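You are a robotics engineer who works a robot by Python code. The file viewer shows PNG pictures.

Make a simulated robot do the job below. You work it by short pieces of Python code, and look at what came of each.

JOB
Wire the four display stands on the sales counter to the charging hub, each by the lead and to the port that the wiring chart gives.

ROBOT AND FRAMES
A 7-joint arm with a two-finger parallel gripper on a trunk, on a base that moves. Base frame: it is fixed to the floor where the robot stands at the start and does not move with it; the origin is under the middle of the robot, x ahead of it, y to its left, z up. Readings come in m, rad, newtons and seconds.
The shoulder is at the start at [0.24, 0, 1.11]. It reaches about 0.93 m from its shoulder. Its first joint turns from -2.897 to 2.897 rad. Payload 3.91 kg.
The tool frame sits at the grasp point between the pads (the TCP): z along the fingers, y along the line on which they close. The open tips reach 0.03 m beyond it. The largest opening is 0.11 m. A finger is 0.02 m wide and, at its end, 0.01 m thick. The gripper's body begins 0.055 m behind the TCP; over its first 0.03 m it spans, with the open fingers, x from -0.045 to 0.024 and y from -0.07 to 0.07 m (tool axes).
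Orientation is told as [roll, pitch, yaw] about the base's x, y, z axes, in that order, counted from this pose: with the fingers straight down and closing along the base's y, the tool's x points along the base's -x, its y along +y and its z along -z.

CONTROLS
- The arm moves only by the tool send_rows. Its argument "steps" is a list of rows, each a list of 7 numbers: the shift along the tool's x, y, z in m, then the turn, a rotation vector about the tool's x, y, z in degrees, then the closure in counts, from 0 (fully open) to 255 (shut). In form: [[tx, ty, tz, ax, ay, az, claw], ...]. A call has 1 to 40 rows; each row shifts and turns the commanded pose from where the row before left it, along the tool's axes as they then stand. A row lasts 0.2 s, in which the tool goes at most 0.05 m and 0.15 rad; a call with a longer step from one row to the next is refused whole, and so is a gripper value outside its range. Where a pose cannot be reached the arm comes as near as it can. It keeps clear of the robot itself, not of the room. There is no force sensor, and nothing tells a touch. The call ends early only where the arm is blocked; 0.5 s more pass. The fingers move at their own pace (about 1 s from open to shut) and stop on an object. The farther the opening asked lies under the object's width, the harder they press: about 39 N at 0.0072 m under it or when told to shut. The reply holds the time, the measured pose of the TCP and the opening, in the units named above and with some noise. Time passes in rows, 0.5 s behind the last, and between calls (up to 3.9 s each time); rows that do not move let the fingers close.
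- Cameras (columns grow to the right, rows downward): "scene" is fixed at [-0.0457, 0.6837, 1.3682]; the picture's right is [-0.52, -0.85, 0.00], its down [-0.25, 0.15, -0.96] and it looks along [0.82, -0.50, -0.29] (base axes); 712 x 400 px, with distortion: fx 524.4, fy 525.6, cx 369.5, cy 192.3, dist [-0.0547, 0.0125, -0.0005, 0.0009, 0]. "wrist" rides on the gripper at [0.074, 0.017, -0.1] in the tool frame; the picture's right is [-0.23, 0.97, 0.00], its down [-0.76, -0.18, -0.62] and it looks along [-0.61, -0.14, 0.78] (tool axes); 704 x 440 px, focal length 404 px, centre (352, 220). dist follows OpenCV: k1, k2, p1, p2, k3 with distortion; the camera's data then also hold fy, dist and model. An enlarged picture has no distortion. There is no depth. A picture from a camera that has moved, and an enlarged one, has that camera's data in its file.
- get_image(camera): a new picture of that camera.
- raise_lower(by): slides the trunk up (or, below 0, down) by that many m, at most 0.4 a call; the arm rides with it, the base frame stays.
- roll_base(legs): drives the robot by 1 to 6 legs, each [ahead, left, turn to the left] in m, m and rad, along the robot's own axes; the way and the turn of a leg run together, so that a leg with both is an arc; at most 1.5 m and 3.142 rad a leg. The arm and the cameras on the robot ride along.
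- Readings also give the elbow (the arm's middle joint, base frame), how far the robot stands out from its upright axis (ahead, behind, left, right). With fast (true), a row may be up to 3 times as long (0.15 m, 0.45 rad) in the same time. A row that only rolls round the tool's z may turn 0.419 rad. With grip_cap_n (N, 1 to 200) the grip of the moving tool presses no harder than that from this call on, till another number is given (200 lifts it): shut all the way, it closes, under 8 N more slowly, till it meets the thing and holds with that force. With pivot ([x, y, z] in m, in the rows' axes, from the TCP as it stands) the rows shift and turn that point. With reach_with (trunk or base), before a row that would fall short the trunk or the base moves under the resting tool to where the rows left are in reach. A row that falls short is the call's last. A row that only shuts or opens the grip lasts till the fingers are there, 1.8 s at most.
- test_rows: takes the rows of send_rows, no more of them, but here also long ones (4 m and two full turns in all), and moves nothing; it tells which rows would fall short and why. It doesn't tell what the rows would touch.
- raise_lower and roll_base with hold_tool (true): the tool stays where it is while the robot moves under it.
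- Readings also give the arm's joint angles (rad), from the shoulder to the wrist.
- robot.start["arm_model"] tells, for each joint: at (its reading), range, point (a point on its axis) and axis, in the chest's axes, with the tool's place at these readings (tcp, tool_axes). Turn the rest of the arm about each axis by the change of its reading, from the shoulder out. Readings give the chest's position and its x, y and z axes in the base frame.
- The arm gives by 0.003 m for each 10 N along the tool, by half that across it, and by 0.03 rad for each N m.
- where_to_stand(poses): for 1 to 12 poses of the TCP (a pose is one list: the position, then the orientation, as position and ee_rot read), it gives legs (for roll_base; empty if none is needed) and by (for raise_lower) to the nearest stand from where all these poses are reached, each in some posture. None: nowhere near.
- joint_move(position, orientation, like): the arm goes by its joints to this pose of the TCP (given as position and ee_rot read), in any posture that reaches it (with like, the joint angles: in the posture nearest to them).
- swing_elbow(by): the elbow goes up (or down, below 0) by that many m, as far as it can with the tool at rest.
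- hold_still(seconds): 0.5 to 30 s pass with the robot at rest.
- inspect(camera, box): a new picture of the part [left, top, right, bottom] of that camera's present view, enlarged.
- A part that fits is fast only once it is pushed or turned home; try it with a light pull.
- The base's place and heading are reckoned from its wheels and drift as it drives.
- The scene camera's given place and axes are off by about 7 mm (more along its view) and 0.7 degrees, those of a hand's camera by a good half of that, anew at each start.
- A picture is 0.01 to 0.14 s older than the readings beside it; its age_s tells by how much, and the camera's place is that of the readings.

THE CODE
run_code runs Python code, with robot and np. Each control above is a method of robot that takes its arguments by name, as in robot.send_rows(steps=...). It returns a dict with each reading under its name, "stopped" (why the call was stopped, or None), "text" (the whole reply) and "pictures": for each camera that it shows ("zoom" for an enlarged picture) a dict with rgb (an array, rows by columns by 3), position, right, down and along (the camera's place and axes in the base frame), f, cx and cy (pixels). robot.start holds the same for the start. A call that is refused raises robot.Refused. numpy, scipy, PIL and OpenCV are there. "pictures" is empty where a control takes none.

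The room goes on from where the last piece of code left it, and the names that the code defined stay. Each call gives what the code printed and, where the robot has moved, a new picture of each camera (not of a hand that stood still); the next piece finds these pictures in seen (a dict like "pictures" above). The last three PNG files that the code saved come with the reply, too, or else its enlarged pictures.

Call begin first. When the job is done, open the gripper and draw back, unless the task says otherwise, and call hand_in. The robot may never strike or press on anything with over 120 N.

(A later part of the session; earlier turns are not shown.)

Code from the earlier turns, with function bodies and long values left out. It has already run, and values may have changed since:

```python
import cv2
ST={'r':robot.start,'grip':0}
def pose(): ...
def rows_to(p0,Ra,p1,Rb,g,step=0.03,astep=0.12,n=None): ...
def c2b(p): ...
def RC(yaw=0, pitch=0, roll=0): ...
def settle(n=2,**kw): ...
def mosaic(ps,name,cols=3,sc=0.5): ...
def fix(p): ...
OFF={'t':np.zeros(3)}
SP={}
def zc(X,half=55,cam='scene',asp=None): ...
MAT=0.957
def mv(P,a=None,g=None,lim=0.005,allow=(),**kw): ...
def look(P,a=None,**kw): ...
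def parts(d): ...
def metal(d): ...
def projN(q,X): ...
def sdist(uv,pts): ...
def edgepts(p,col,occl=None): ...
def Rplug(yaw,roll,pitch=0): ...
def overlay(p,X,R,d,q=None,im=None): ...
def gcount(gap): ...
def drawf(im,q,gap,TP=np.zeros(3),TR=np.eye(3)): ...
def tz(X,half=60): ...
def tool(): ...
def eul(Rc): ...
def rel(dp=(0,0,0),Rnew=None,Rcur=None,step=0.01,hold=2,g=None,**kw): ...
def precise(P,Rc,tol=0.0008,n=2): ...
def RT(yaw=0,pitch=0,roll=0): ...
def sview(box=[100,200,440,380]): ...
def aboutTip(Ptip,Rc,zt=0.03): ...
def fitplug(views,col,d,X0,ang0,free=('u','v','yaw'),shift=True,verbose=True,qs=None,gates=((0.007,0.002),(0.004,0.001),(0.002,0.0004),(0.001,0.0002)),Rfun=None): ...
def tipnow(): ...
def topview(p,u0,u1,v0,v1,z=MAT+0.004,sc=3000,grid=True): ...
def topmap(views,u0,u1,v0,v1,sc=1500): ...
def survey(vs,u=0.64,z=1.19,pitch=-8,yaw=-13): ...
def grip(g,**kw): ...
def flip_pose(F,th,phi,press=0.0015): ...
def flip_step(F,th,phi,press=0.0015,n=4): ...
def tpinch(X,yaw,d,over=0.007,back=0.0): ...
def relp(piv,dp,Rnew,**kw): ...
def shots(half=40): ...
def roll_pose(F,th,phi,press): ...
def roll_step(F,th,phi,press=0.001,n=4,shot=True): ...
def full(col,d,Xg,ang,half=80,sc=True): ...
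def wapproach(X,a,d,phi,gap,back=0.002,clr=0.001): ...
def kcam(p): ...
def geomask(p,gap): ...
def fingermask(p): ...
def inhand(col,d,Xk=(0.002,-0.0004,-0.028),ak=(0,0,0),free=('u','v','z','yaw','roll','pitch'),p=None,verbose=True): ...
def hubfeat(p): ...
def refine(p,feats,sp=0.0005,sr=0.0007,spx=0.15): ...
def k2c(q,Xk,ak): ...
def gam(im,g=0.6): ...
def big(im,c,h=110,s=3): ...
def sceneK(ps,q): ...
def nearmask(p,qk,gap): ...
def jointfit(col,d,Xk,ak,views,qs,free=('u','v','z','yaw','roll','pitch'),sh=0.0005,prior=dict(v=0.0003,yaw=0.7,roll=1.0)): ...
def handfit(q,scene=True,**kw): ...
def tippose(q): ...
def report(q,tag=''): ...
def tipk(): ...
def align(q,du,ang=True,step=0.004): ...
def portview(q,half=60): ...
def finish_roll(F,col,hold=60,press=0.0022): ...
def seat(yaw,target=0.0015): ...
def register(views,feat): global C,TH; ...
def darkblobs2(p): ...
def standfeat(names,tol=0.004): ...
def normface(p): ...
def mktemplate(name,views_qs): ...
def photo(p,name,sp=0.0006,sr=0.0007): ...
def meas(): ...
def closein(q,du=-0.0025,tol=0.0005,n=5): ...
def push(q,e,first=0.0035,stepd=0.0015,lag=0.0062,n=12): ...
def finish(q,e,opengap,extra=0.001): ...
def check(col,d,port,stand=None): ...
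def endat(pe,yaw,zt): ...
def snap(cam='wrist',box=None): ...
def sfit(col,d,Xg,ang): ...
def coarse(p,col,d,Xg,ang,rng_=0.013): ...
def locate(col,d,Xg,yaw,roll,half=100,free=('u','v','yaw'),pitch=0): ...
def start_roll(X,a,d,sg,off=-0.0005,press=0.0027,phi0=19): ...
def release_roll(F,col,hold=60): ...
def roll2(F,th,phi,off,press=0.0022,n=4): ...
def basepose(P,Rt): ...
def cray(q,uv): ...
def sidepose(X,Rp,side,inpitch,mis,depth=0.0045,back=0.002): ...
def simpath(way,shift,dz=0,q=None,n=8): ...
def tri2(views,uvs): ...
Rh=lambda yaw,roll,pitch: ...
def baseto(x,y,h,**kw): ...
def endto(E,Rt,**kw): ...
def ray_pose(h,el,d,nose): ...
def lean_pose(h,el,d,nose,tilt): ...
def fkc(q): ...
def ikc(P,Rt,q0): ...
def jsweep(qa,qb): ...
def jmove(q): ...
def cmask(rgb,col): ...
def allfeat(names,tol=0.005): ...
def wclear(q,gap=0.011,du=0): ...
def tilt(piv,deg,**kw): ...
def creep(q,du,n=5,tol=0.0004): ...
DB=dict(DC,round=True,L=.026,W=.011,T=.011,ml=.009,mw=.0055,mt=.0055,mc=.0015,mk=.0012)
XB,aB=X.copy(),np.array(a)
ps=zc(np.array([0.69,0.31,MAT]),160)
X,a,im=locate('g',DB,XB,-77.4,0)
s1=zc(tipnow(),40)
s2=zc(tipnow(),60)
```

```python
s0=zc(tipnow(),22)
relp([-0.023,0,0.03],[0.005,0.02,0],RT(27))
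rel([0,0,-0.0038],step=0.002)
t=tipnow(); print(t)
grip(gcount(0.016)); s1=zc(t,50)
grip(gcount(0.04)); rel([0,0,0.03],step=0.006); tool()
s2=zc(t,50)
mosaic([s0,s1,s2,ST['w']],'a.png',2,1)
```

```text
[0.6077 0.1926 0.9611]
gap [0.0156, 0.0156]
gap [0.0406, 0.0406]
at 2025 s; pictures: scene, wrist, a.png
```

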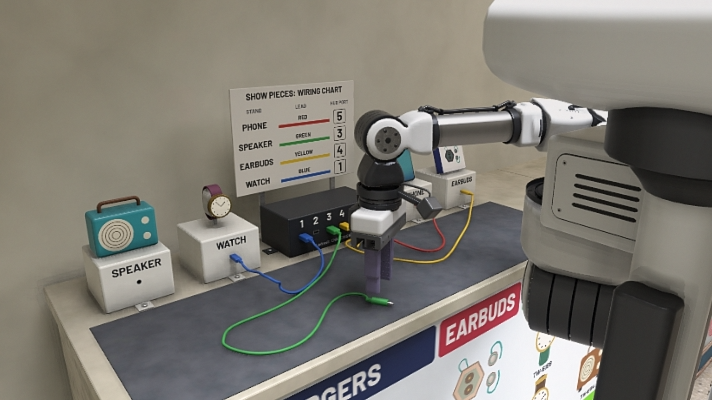

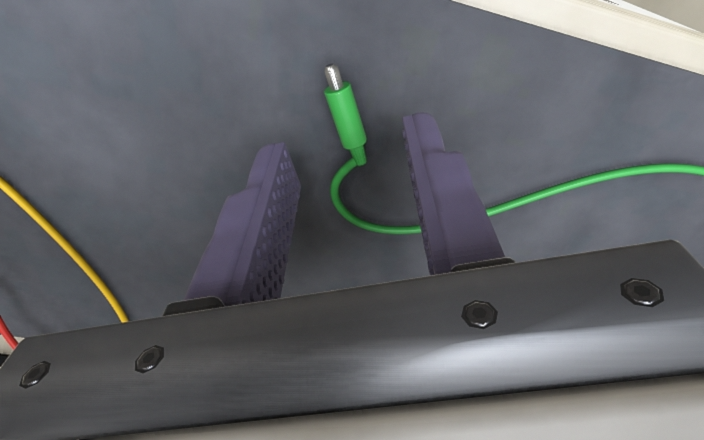

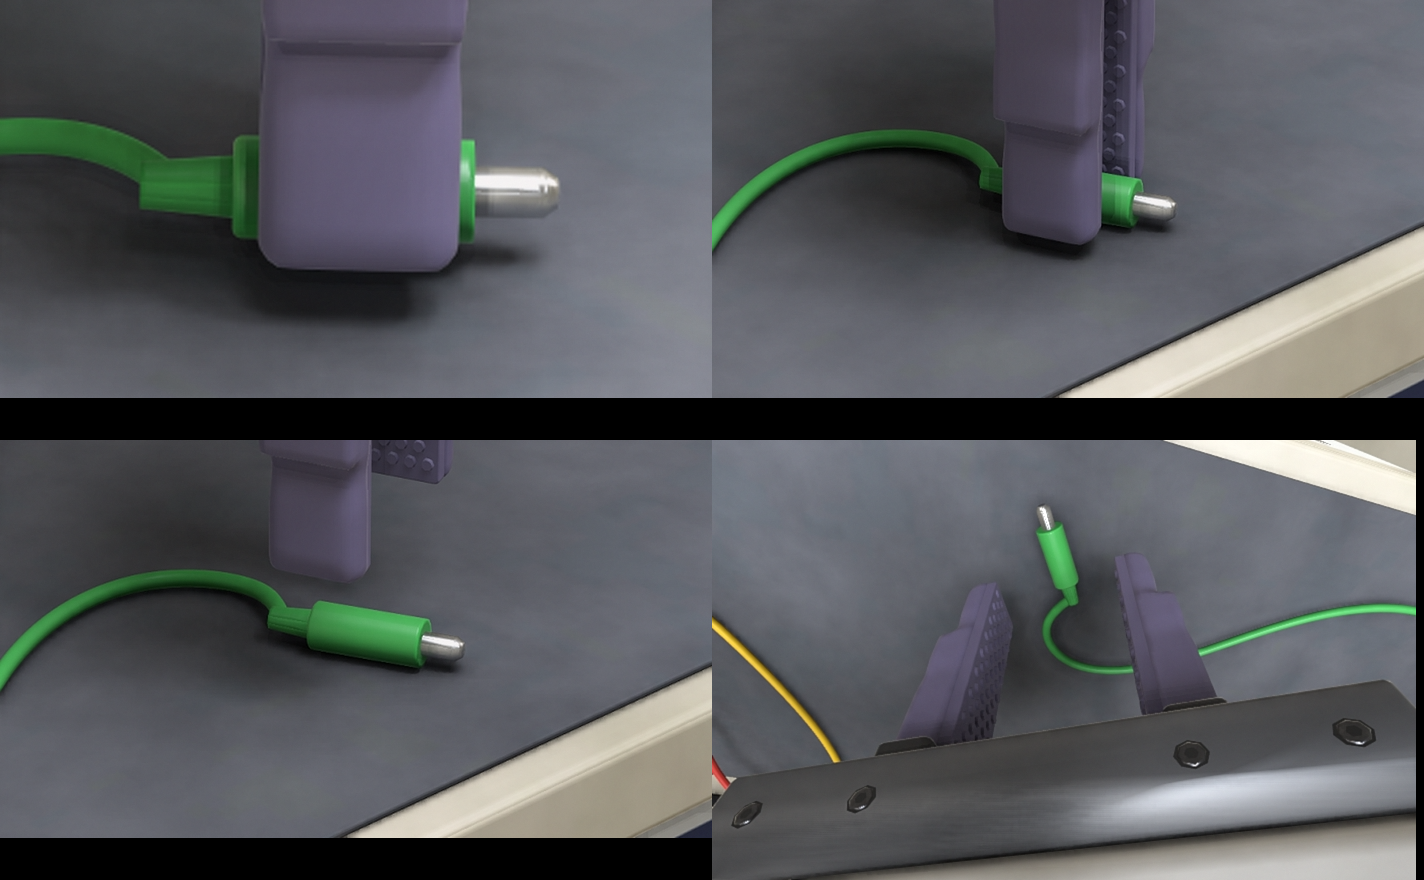

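```python
DB.update(ml=0.009,mw=0.0055,mt=0.0055,mc=0.002,mk=0.0012)
X,a,im=locate('g',DB,np.array([0.598,0.188,0.9622]),-150,0)
mv([0.60,0.19,1.04],[120,0,0]); look([X[0],X[1],1.015],[a[0]%360,0,0])
X,a,im2=locate('g',DB,X,a[0],0)
print(ST['r'].get('joints') or [ (k,v) for k,v in ST['r'].items() if 'joint' in k])
path=[([0.55,0.27,1.06],195),([0.52,0.36,1.13],175),([0.52,0.46,1.18],150),([0.55,0.55,1.19],120),([0.60,0.58,1.17],90),([0.67,0.56,1.12],55),([0.73,0.51,1.07],20),([0.77,0.479,1.025],0)]
p0,Ra=pose(); rows=[]
for P,y in path:
    p1=c2b(np.array(P)-OFF['t']); Rb=RC(y,0,0); rows+=rows_to(p0,Ra,p1,Rb,0,n=1); p0,Ra=p1,Rb
print(robot.test_rows(steps=rows)['text'])
mosaic([im,im2],'a.png',2,1)
```

```text
g X [0.6068 0.1901 0.9622] yaw/roll/pitch [-149.4    0.     0. ] {} rms mm 0.163 [279] []
g X [0.6059 0.1892 0.9622] yaw/roll/pitch [-149.5    0.     0. ] {} rms mm 0.117 [321] []
[('joint angles', [1.196, 1.669, -1.25, 2.353, 1.871, -1.726, -2.482]), ("joints allow a turn about the tool's z of", [2.443, -0.524])]
every row is in reach
at 2032 s; pictures: scene, wrist, a.png
```

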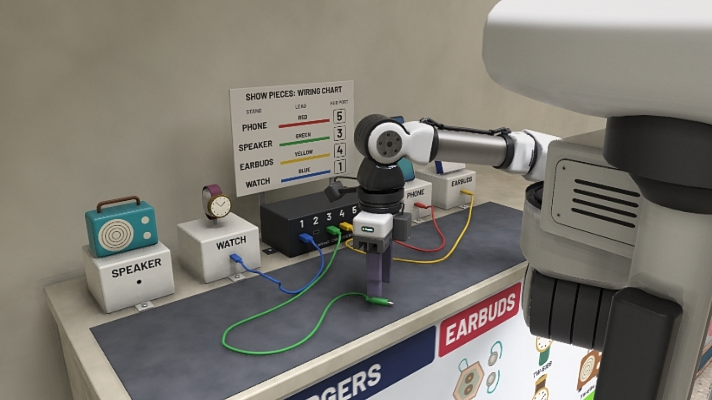

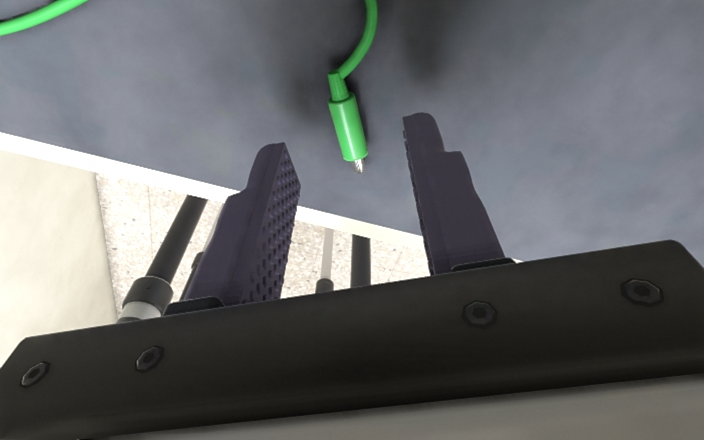

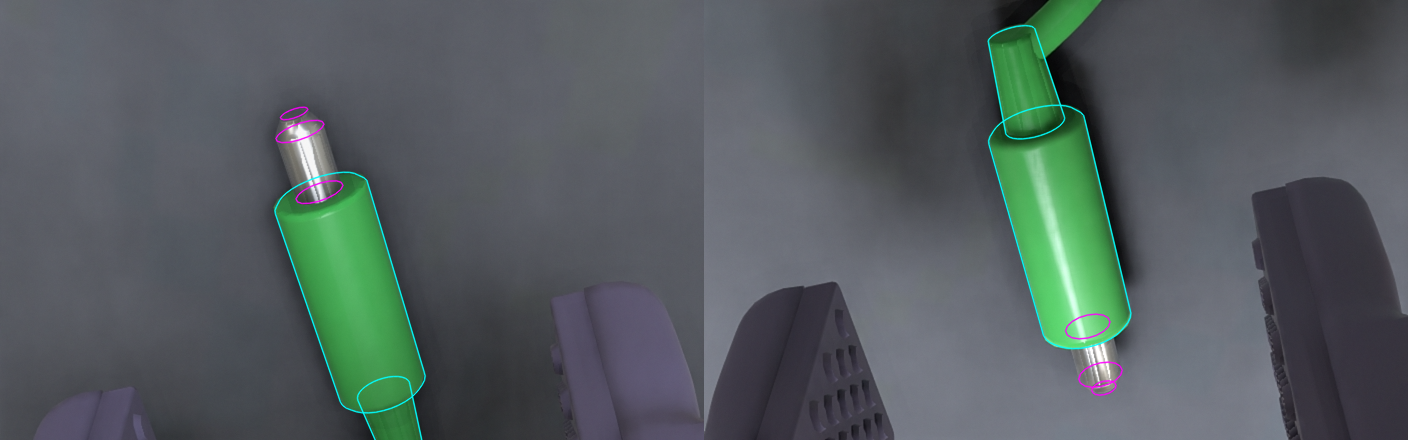

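```python
a=np.array([a[0]%360,0,0])
P,Rt=wapproach(X,a,DB,0,0.024,back=0.002,clr=0.002)
grip(255,grip_cap_n=4)
s1=seat(a[0])
H=dict(col='g',d=DB,Xk=np.array([0.002,-0.0004,-0.026]),ak=np.array([0,0,1.]),port=SP['spk'],pw=(0.003,0.003),stand='spk')
tool(); ims=handfit(fix(ST['w']),sh=0.0015)
mosaic([s1]+ims,'a.png',2,1); print(ST['r']['finger_gap'])
```

```text
tip below centre mm 3.2
gap [0.0287, 0.0246, 0.0246]
tool [0.6073 0.1899 1.0031] [   0.31    0.52 -149.19] err mm [0.3 0.3 0.9]
tool [0.608  0.1894 0.9893] [  -0.06   -0.16 -149.63] err mm [-0.4  0.9 -0.3]
gap [0.0095, 0.0095]
gap [0.0095, 0.0095]
tip height 0.002536506106023073 0.0020990747176458102 0.0020990747176458102 gap 0.0095
gap [0.0093, 0.0093]
inhand [  2.5  -0.5 -28.3] [ 0.1 -0.2  0.1] shift [1.9 1.2] n [83, 73] tip [ 24.5  -0.4 -28.3] sd tipz 0.5
0.0093
at 2048 s; pictures: scene, wrist, a.png
```

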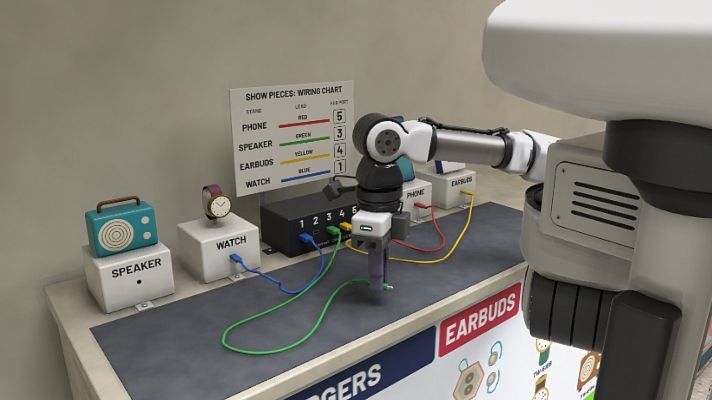

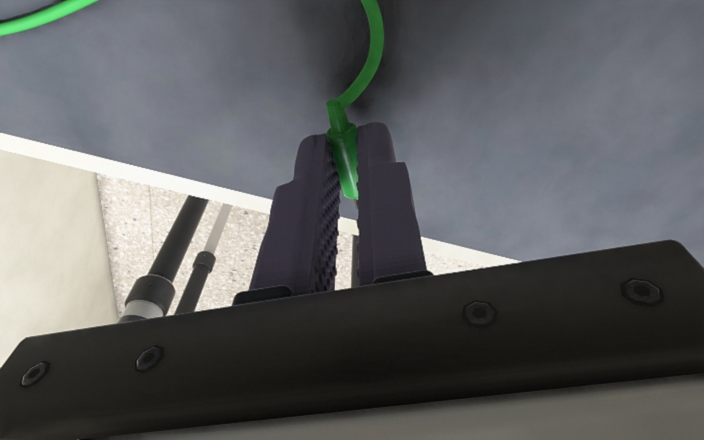

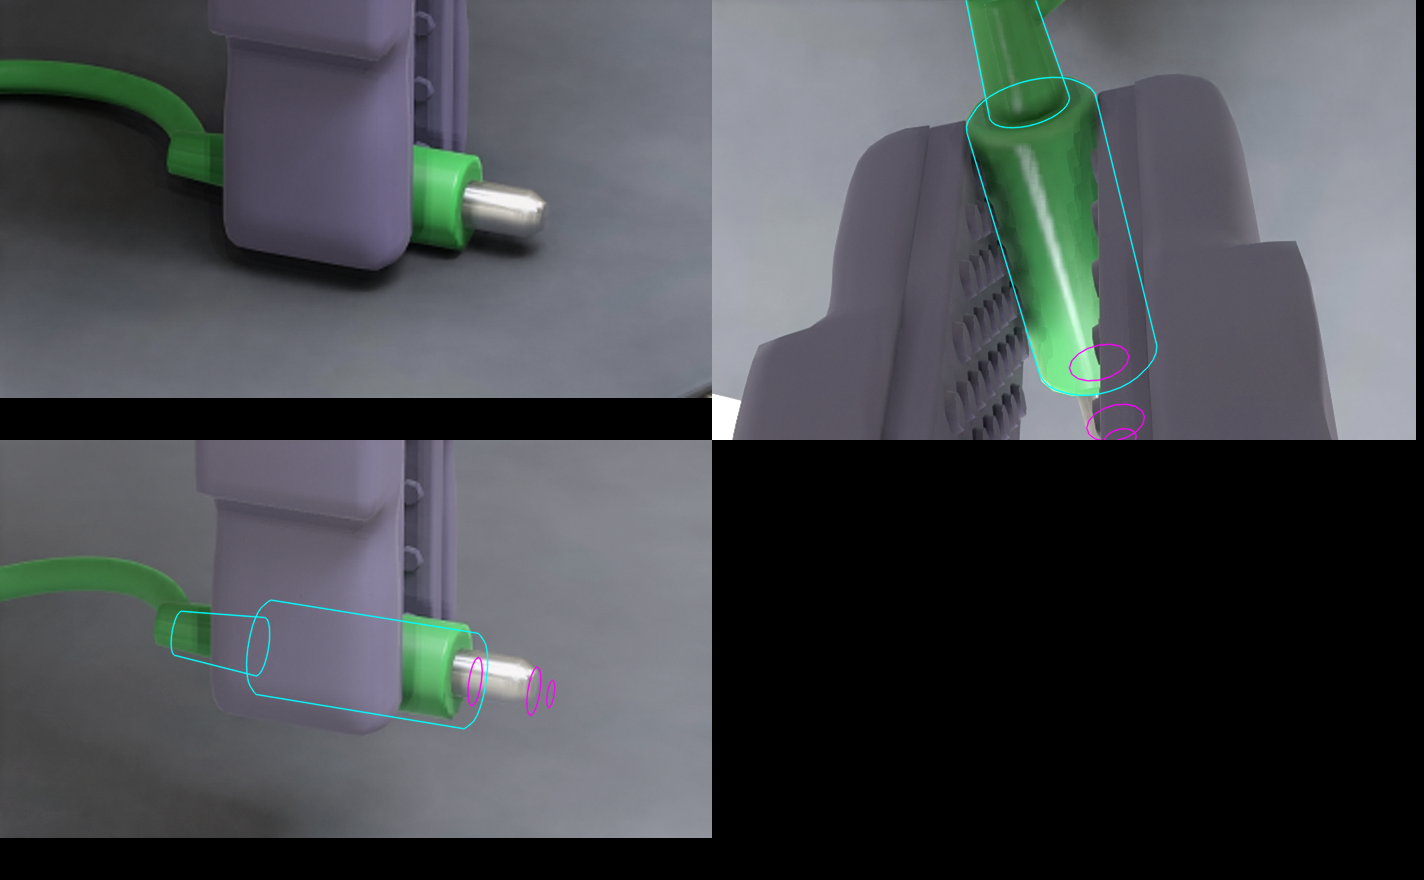

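```python
out=[]
for P,y in path[:3]:
    mv(P,[y,0,0],step=0.015); tool(); out.append(zc(np.array([0.64,0.36,1.02]),200))
    print(ST['r']['finger_gap'], ST['r']['joint angles'])
mosaic(out+[ST['w']],'a.png',2,1)
```

```text
0.0093 [1.031, 1.855, -1.107, 2.433, 2.103, -1.641, -1.929]
0.0093 [0.71, 1.97, -0.988, 2.283, 2.25, -1.7, -1.319]
0.0093 [0.323, 2.023, -1.049, 2.0, 2.213, -1.798, -0.744]
at 2055 s; pictures: scene, wrist, a.png
```

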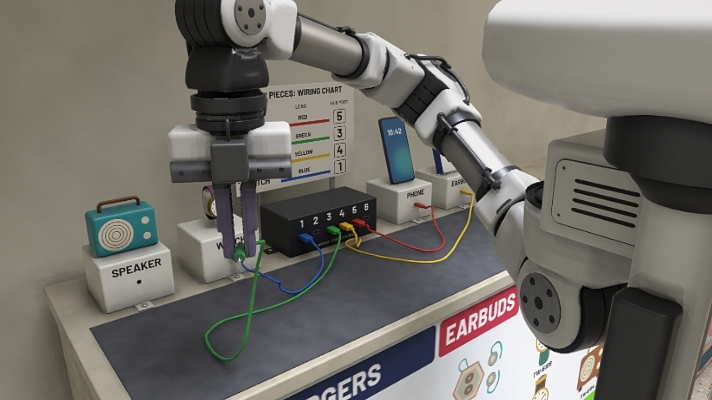

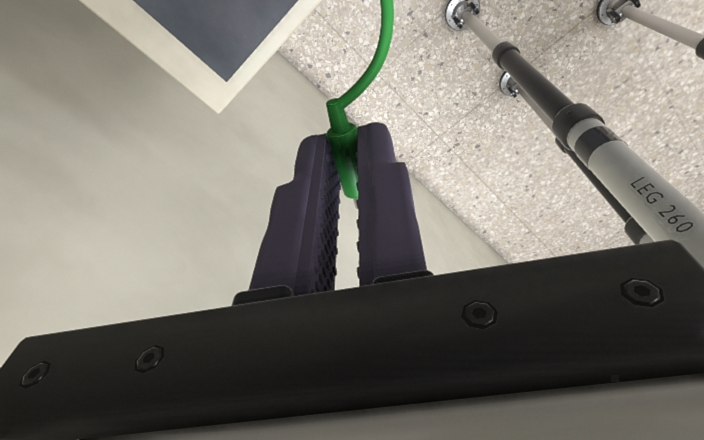

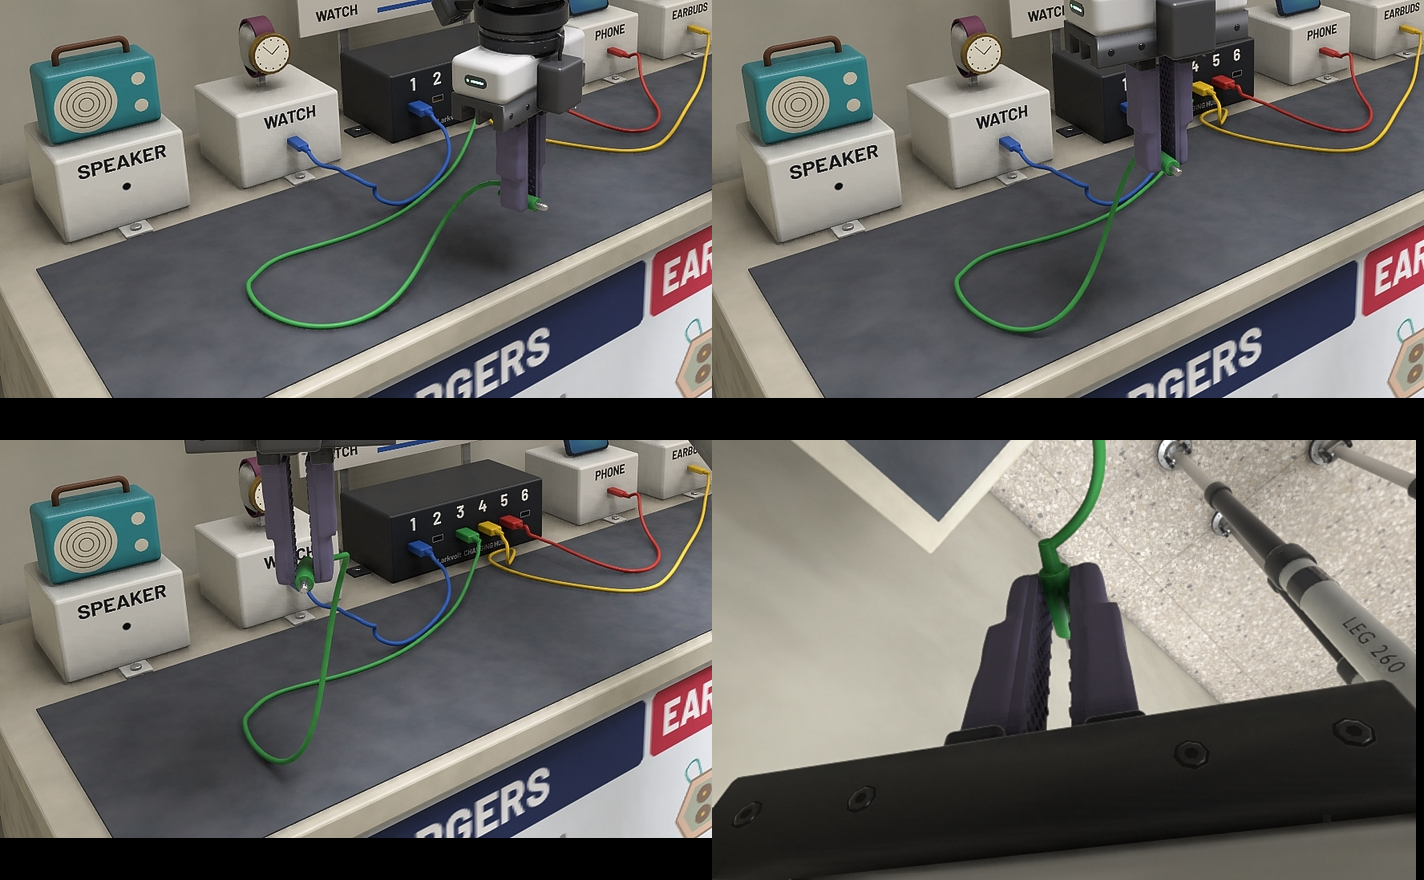

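```python
out=[]
for P,y in [([0.53,0.55,1.19],120),([0.56,0.61,1.18],90)]:
    mv(P,[y,0,0],step=0.015); tool(); out.append(zc(np.array([0.64,0.44,1.04]),220))
    print(ST['r']['finger_gap'], ST['r']['joint angles'])
mosaic(out,'a.png',2,1)
```

```text
0.0093 [0.044, 2.054, -1.185, 1.733, 2.133, -1.829, -0.239]
0.0093 [-0.12, 2.054, -1.328, 1.534, 2.058, -1.799, 0.195]
at 2058 s; pictures: scene, wrist, a.png
```

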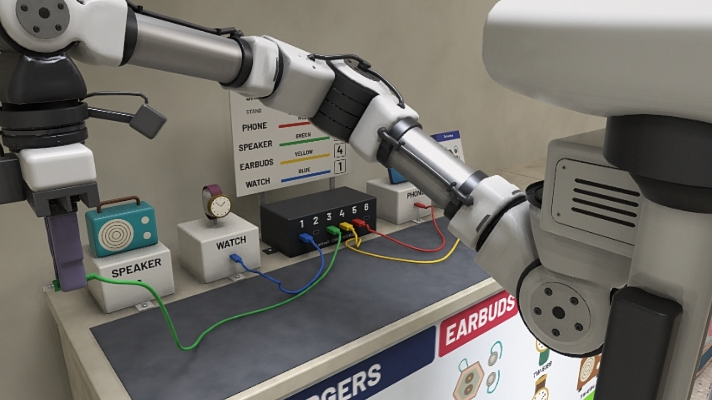

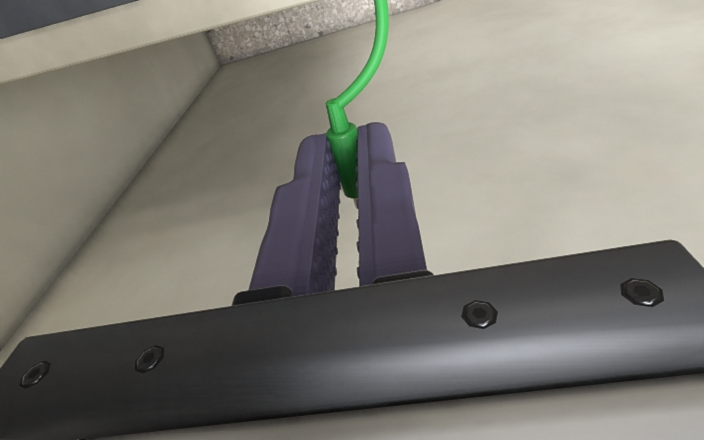

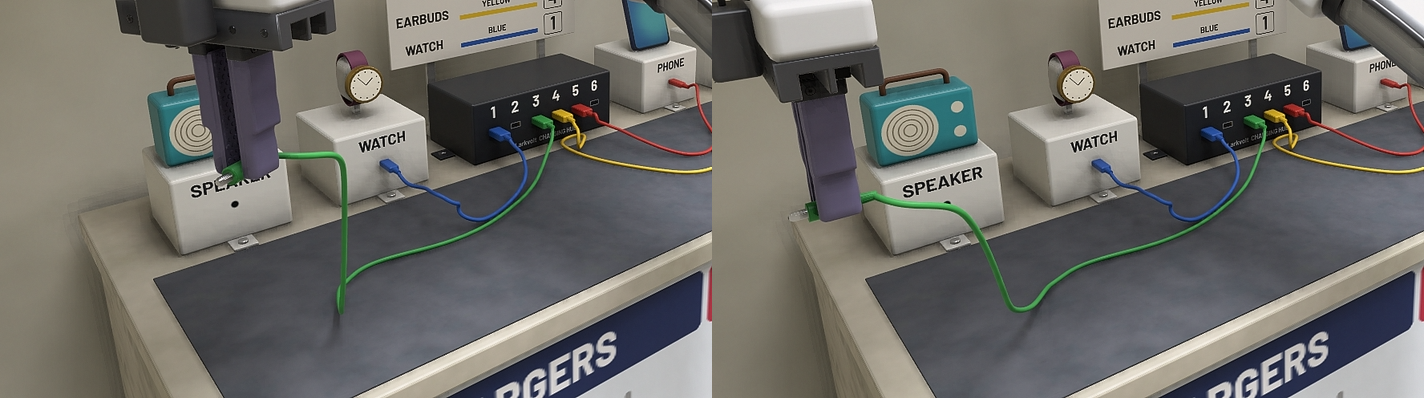

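```python
out=[]
for P,y in [([0.59,0.61,1.13],60),([0.66,0.57,1.08],30),([0.72,0.52,1.05],8),([0.765,0.479,1.025],0)]:
    mv(P,[y,0,0],step=0.012); tool(); out.append(zc(np.array([0.68,0.46,1.0]),200))
    print(ST['r']['finger_gap'], ST['r']['joint angles'],ST['r'].get('elbow'))
mosaic(out,'a.png',2,1)
```

```text
0.0093 [-0.084, 1.993, -1.391, 1.555, 2.0, -1.74, 0.665] [0.5621, 0.3503, 1.2615]
0.0093 [0.042, 1.916, -1.456, 1.571, 1.922, -1.684, 1.035] [0.5841, 0.3143, 1.2324]
0.0093 [0.162, 1.892, -1.515, 1.552, 1.888, -1.632, 1.262] [0.5926, 0.2698, 1.2241]
0.0093 [0.243, 1.855, -1.557, 1.529, 1.85, -1.592, 1.281] [0.6022, 0.2454, 1.2096]
at 2065 s; pictures: scene, wrist, a.png
```

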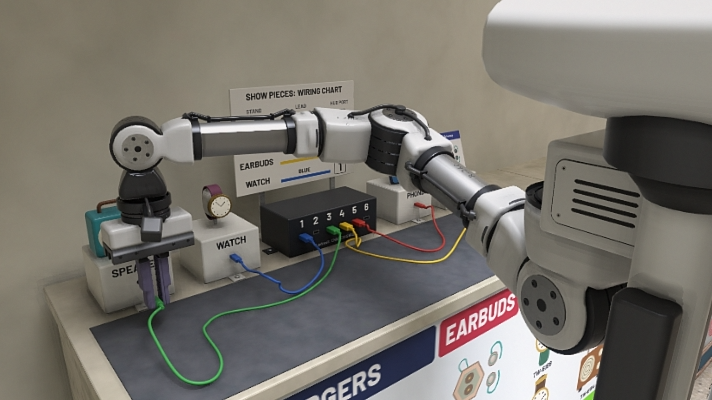

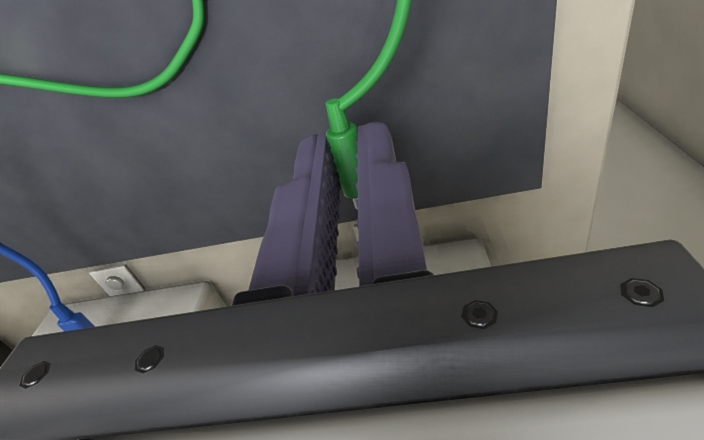

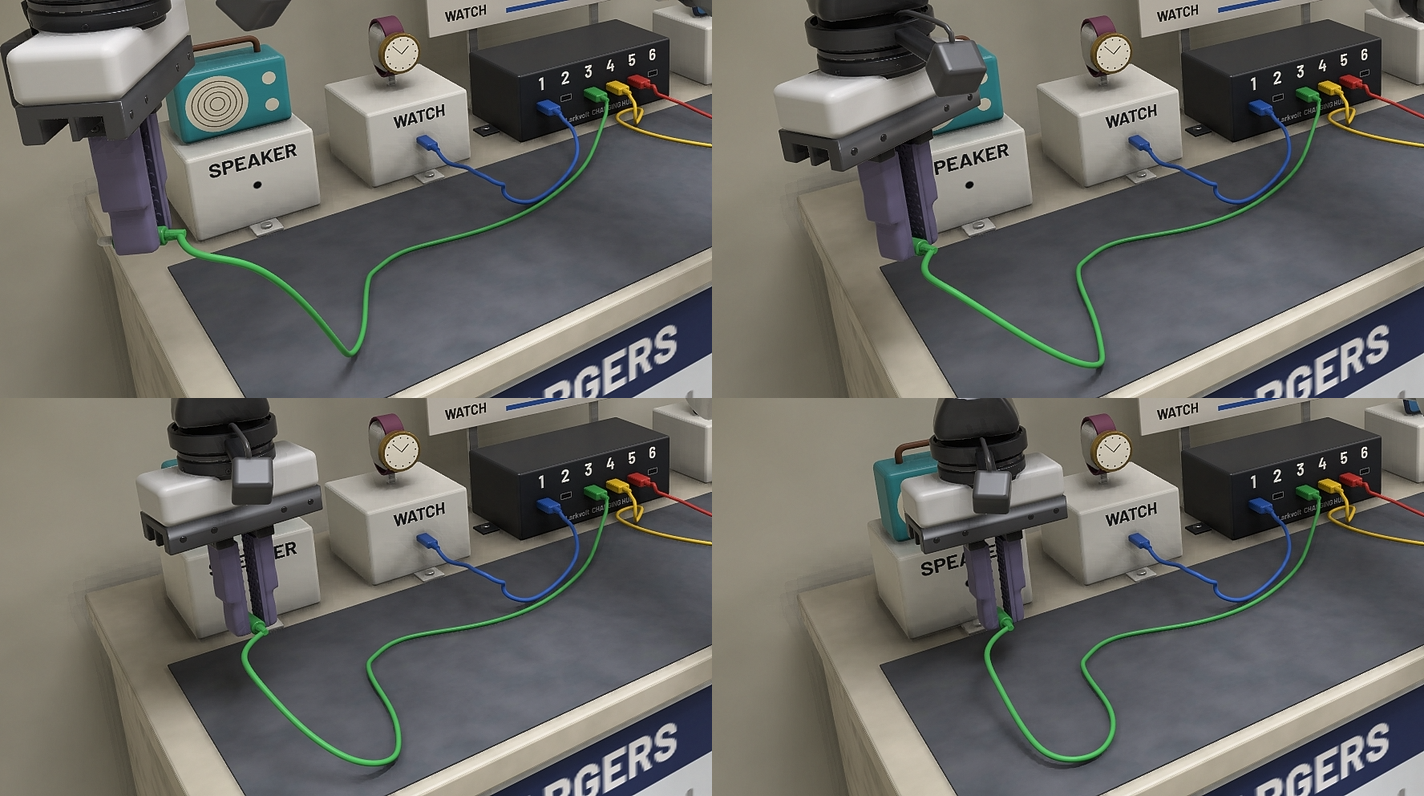

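```python
mv([0.73,0.50,1.04],[72,0,0],step=0.012); settle(); tool()
q=fix(ST['w']); ims=handfit(q,sh=0.003)
ps=zc(k2c(q,H['Xk'],H['ak'])[0],26); qk=sceneK(ps,q)
im=overlay(ps,H['Xk'],Rplug(*H['ak']),DB,q=qk,im=gam(ps['rgb'],0.75))
gap=ST['r']['finger_gap']
for y in(gap/2,gap/2+0.010):
    uv=projN(qk,np.array([[-.01,y,-.01],[-.01,y,-.03],[.01,y,-.03],[.01,y,-.01]])); print(uv); cv2.polylines(im,[np.int32(uv*8)],False,(255,255,0),1,cv2.LINE_AA,3)
mosaic([ims[0],im,gam(ps['rgb'],0.75)],'a.png',2,1)
```

```text
inhand [  2.4  -0.4 -28.5] [ 0.1 -0.3  0.2] shift [-1.   1.2] n [85, 152] tip [ 24.4  -0.4 -28.6] sd tipz 0.5
[[475.0344  41.1769]
 [497.3575 217.9731]
 [284.3086 254.5388]
 [259.9701  76.201 ]]
[[476.1018  85.7319]
 [498.7013 264.4164]
 [282.9159 301.9417]
 [258.2487 121.6836]]
at 2068 s; pictures: scene, wrist, a.png
```

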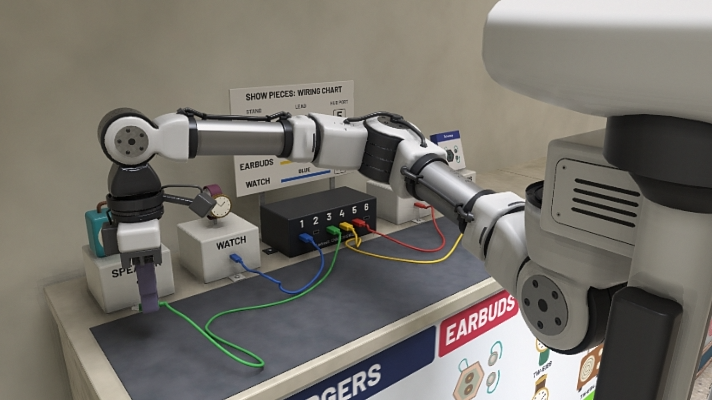

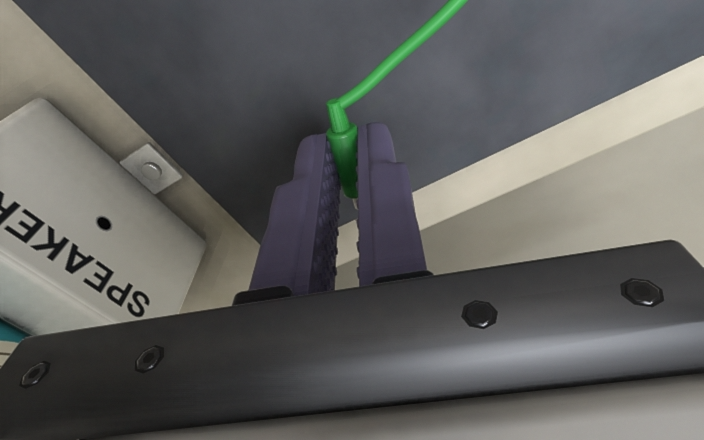

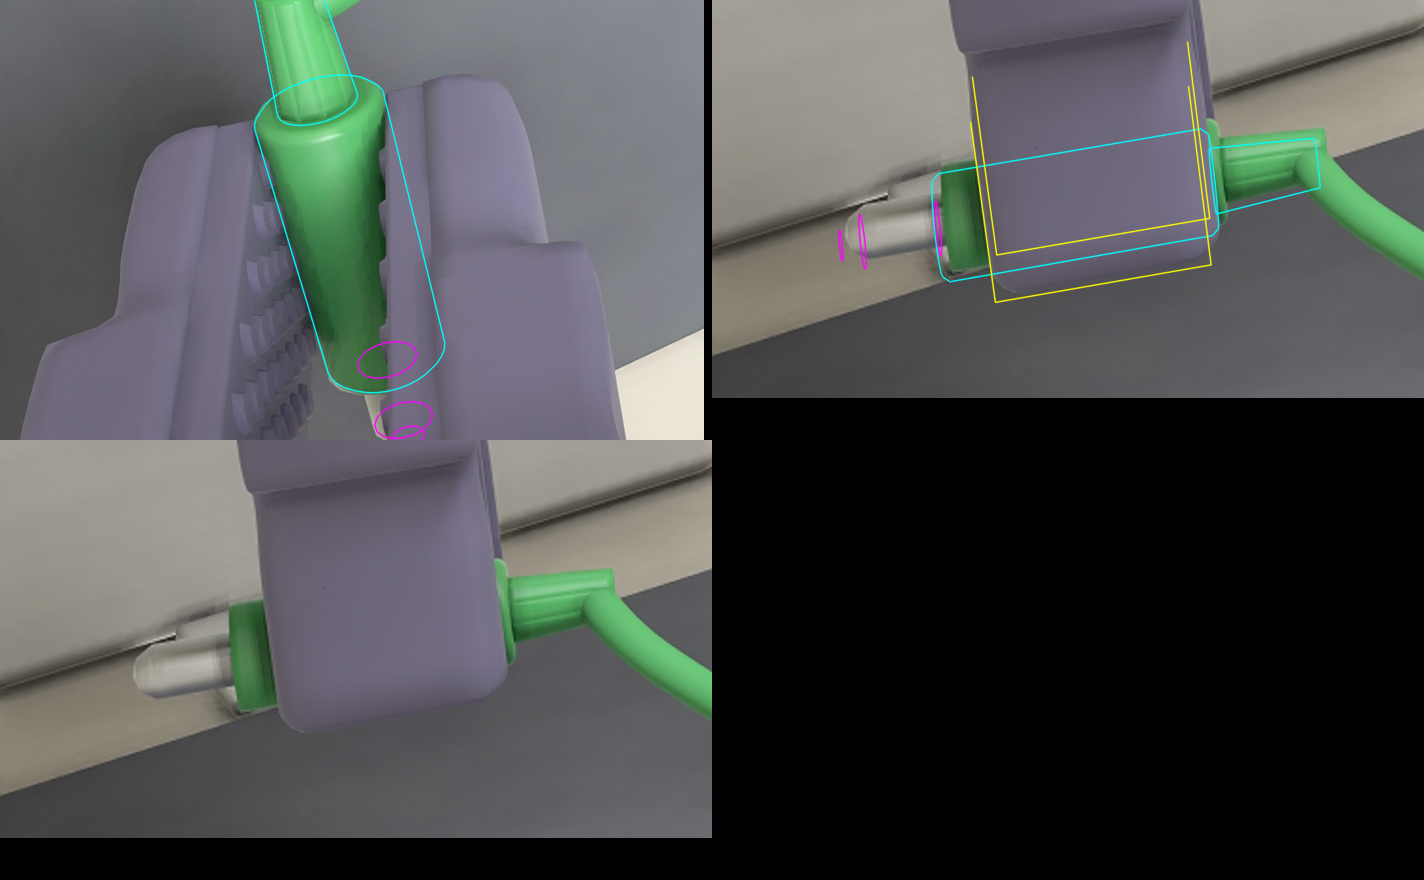

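```python
q=meas(); print(q['nf'])
DB.update(W=0.0108,T=0.0108,L=0.0258)
ims=handfit(q,sh=0.0005)
p=zc(SP['spk'],45,'wrist'); qq=dict(q); qq.update(f=p['f'],cx=p['cx']-.5,cy=p['cy']-.5)
th=np.linspace(0,2*np.pi,40); ring=SP['spk']+np.c_[0*th,np.cos(th),np.sin(th)]*0.003
im=gam(p['rgb'],0.75); cv2.polylines(im,[np.int32(8*projN(qq,ring))],True,(0,255,0),1,cv2.LINE_AA,3)
ps=zc(SP['spk'],45); im2=gam(ps['rgb'],0.75); cv2.polylines(im2,[np.int32(8*projN(fix(ps),ring))],True,(0,255,0),1,cv2.LINE_AA,3)
mosaic(ims+[im,im2],'a.png',2,1)
```

```text
dark 2177 rms 0.031 dx [ 1.1 -0.7 -0.1]
inhand [  2.1  -0.4 -28. ] [-0.1 -0.3  0.3] shift [-0.1  0. ] n [87, 139] tip [ 24.   -0.5 -28.2] sd tipz 0.37
at 2068 s; pictures: a.png
```

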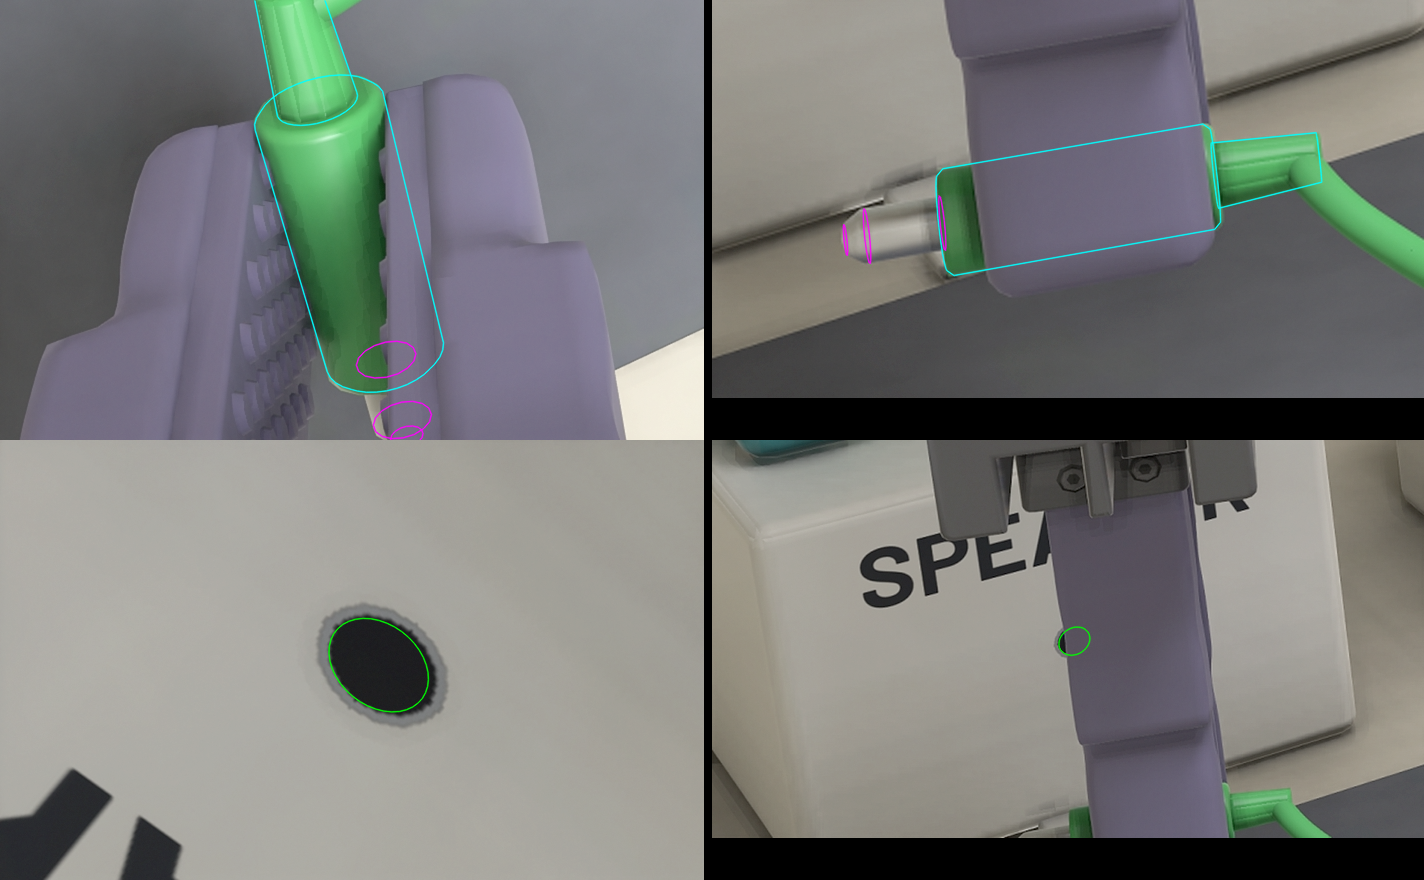

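```python
XkB,akB=H['Xk'].copy(),H['ak'].copy()
mv([0.775,0.479,1.025],[0,0,0],step=0.012); mv([0.80,0.479,1.022],[0,0,0],step=0.008); settle()
q=meas(); report(q); align(q,-0.013); q=meas(); report(q); ims=handfit(q); report(q)
print(ST['r']['joint angles'],ST['r']['elbow'])
mosaic(ims+[portview(q),zc(SP['spk']+[0,0,0.05],120)],'a.png',2,1)
```

```text
tip-port mm [-27.08  -1.45  -2.16] roll/pitch/yaw [-0.5  0.3  0. ] dark 0 rms 0.017 dx [-0.  0. -0.] gap 0.0093
 tip-port mm [-13.22   0.02   1.53] roll/pitch/yaw [-0.1  0.   0.1] dark 372 rms 0.036 dx [0.6 0.4 0.3] gap 0.0093
inhand [  2.   -0.4 -27.9] [ 0.3 -0.2  1.8] shift [-0.2 -0.3] n [84, 66] tip [ 23.9  -0.3 -28.6] sd tipz 0.49
 tip-port mm [-13.33   0.21   1.12] roll/pitch/yaw [0.  1.5 0.5] dark 372 rms 0.036 dx [0.6 0.4 0.3] gap 0.0093
[0.185, 1.834, -1.583, 1.339, 1.827, -1.613, 1.15] [0.6022, 0.2674, 1.2014]
at 2074 s; pictures: scene, wrist, a.png
```

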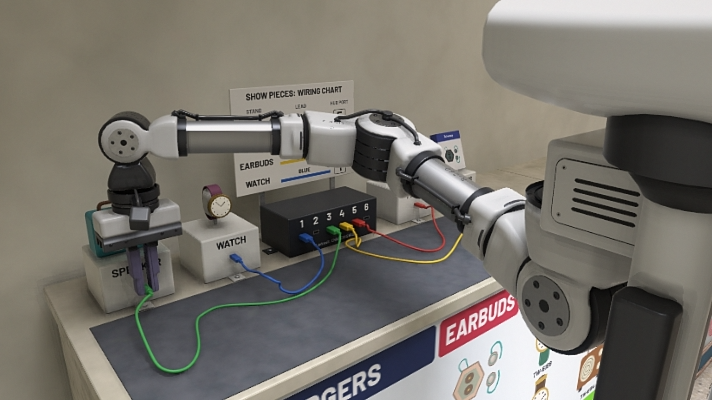

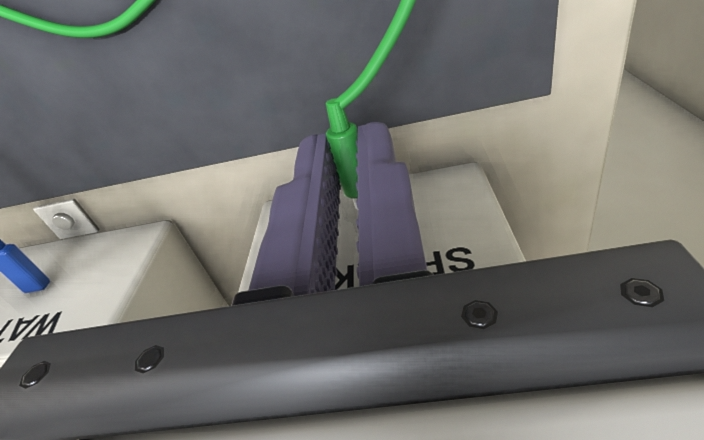

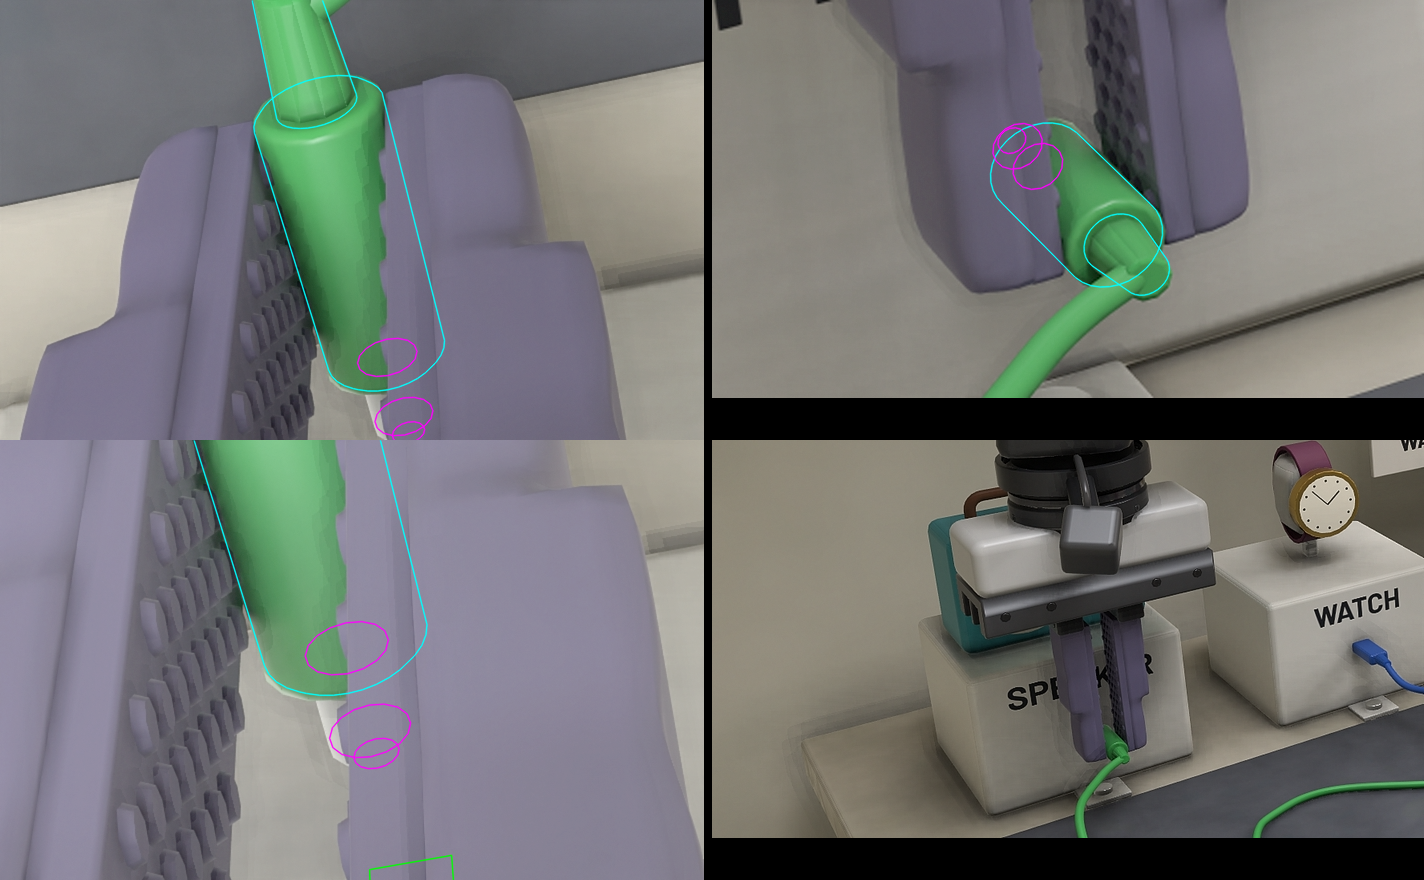

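```python
H['Xk'],H['ak']=XkB.copy(),akB.copy()
q=meas(); report(q)
q,e=closein(q)
mosaic([portview(q),zc(SP['spk']+[-0.012,0,0],30)],'a.png',2,1)
```

```text
tip-port mm [-13.23   0.02   1.53] roll/pitch/yaw [-0.1  0.   0.1] dark 371 rms 0.034 dx [0.6 0.4 0.3] gap 0.0093
 tip-port mm [-4.83  0.49 -0.08] roll/pitch/yaw [0.6 0.2 0. ] dark 507 rms 0.041 dx [-0.  0. -0.] gap 0.0093
 tip-port mm [-2.81  0.16 -0.29] roll/pitch/yaw [0.5 0.1 0. ] dark 545 rms 0.046 dx [ 0.2 -0.1  0.5] gap 0.0093
at 2076 s; pictures: scene, wrist, a.png
```

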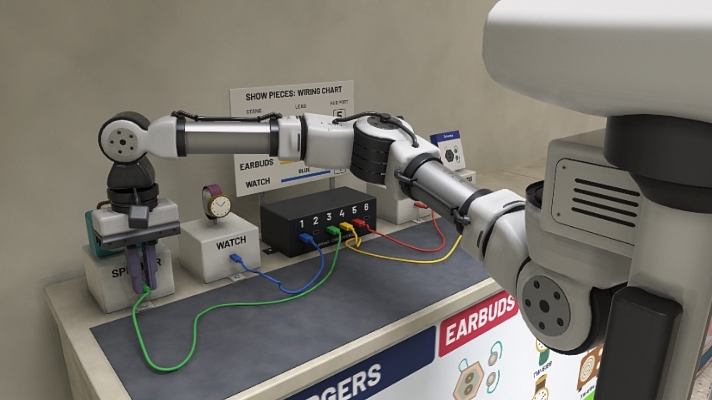

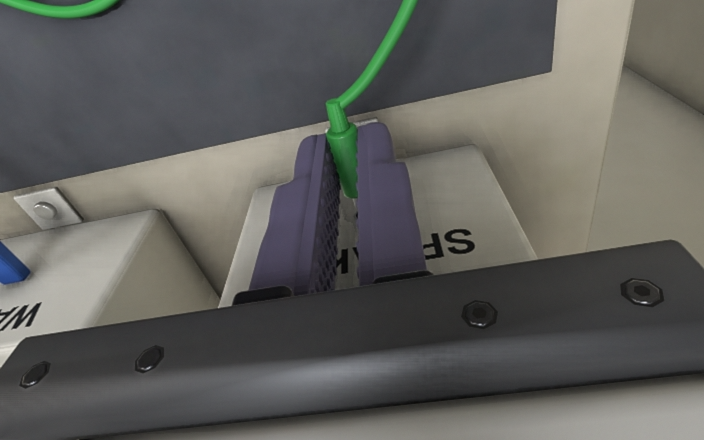

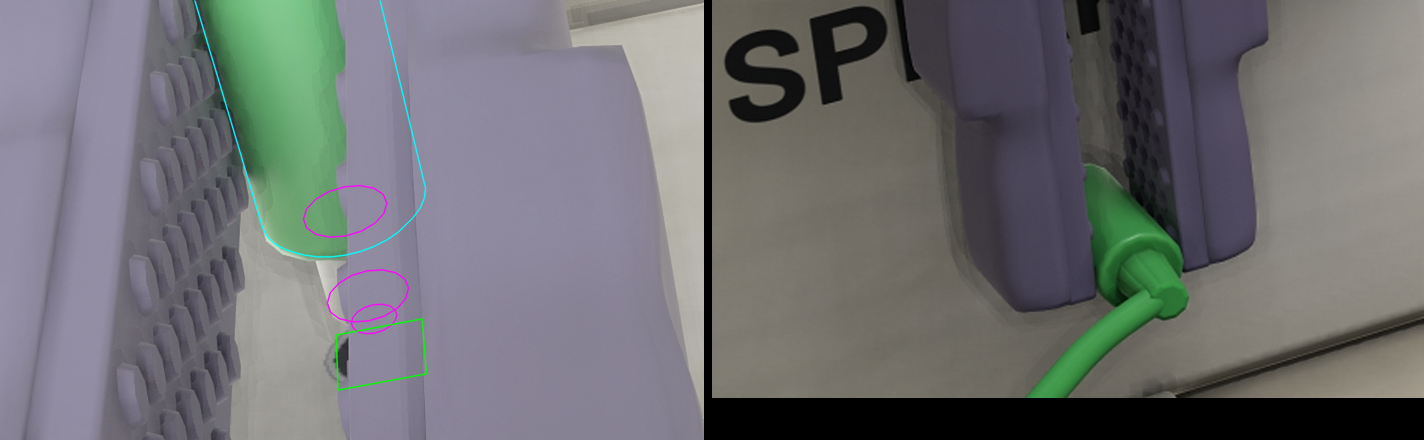

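```python
q,e=push(q,e)
mosaic([portview(q),zc(SP['spk']+[-0.012,0,0],30),zc(SP['spk']+[0.02,0,0.05],120)],'a.png',2,1)
```

```text
cmd 0.7 tip-port mm [-0.58 -0.35  0.31] roll/pitch/yaw [0.6 0.2 0. ] dark 566 rms 0.057 dx [-0.2  1.2 -0.4] gap 0.0093
cmd 2.2 tip-port mm [ 0.45 -0.01  0.05] roll/pitch/yaw [0.7 0.2 0.1] dark 552 rms 0.061 dx [-0.3  0.7 -0.3] gap 0.0093
cmd 3.7 tip-port mm [2.22 0.01 0.03] roll/pitch/yaw [0.7 0.3 0.2] dark 559 rms 0.056 dx [0.3 0.3 0.3] gap 0.0093
cmd 5.2 tip-port mm [2.24 0.01 0.01] roll/pitch/yaw [0.7 0.3 0.2] dark 559 rms 0.056 dx [0.2 0.3 0.3] gap 0.0093
cmd 6.7 tip-port mm [ 3.44 -0.    0.41] roll/pitch/yaw [0.6 0.5 0.1] dark 552 rms 0.035 dx [-0.4  0.8 -0.5] gap 0.0093
cmd 8.2 tip-port mm [ 4.07  0.08 -0.03] roll/pitch/yaw [0.5 0.6 0.1] dark 558 rms 0.036 dx [0.  0.  0.2] gap 0.0093
cmd 9.7 tip-port mm [ 5.22  0.15 -0.41] roll/pitch/yaw [0.5 0.7 0.1] dark 565 rms 0.036 dx [-0.8  0.1 -0.3] gap 0.0093
cmd 11.2 tip-port mm [ 5.62  0.12 -0.31] roll/pitch/yaw [0.5 0.8 0.2] dark 565 rms 0.035 dx [-0.1  0.7  0.3] gap 0.0093
at 2083 s; pictures: scene, wrist, a.png
```

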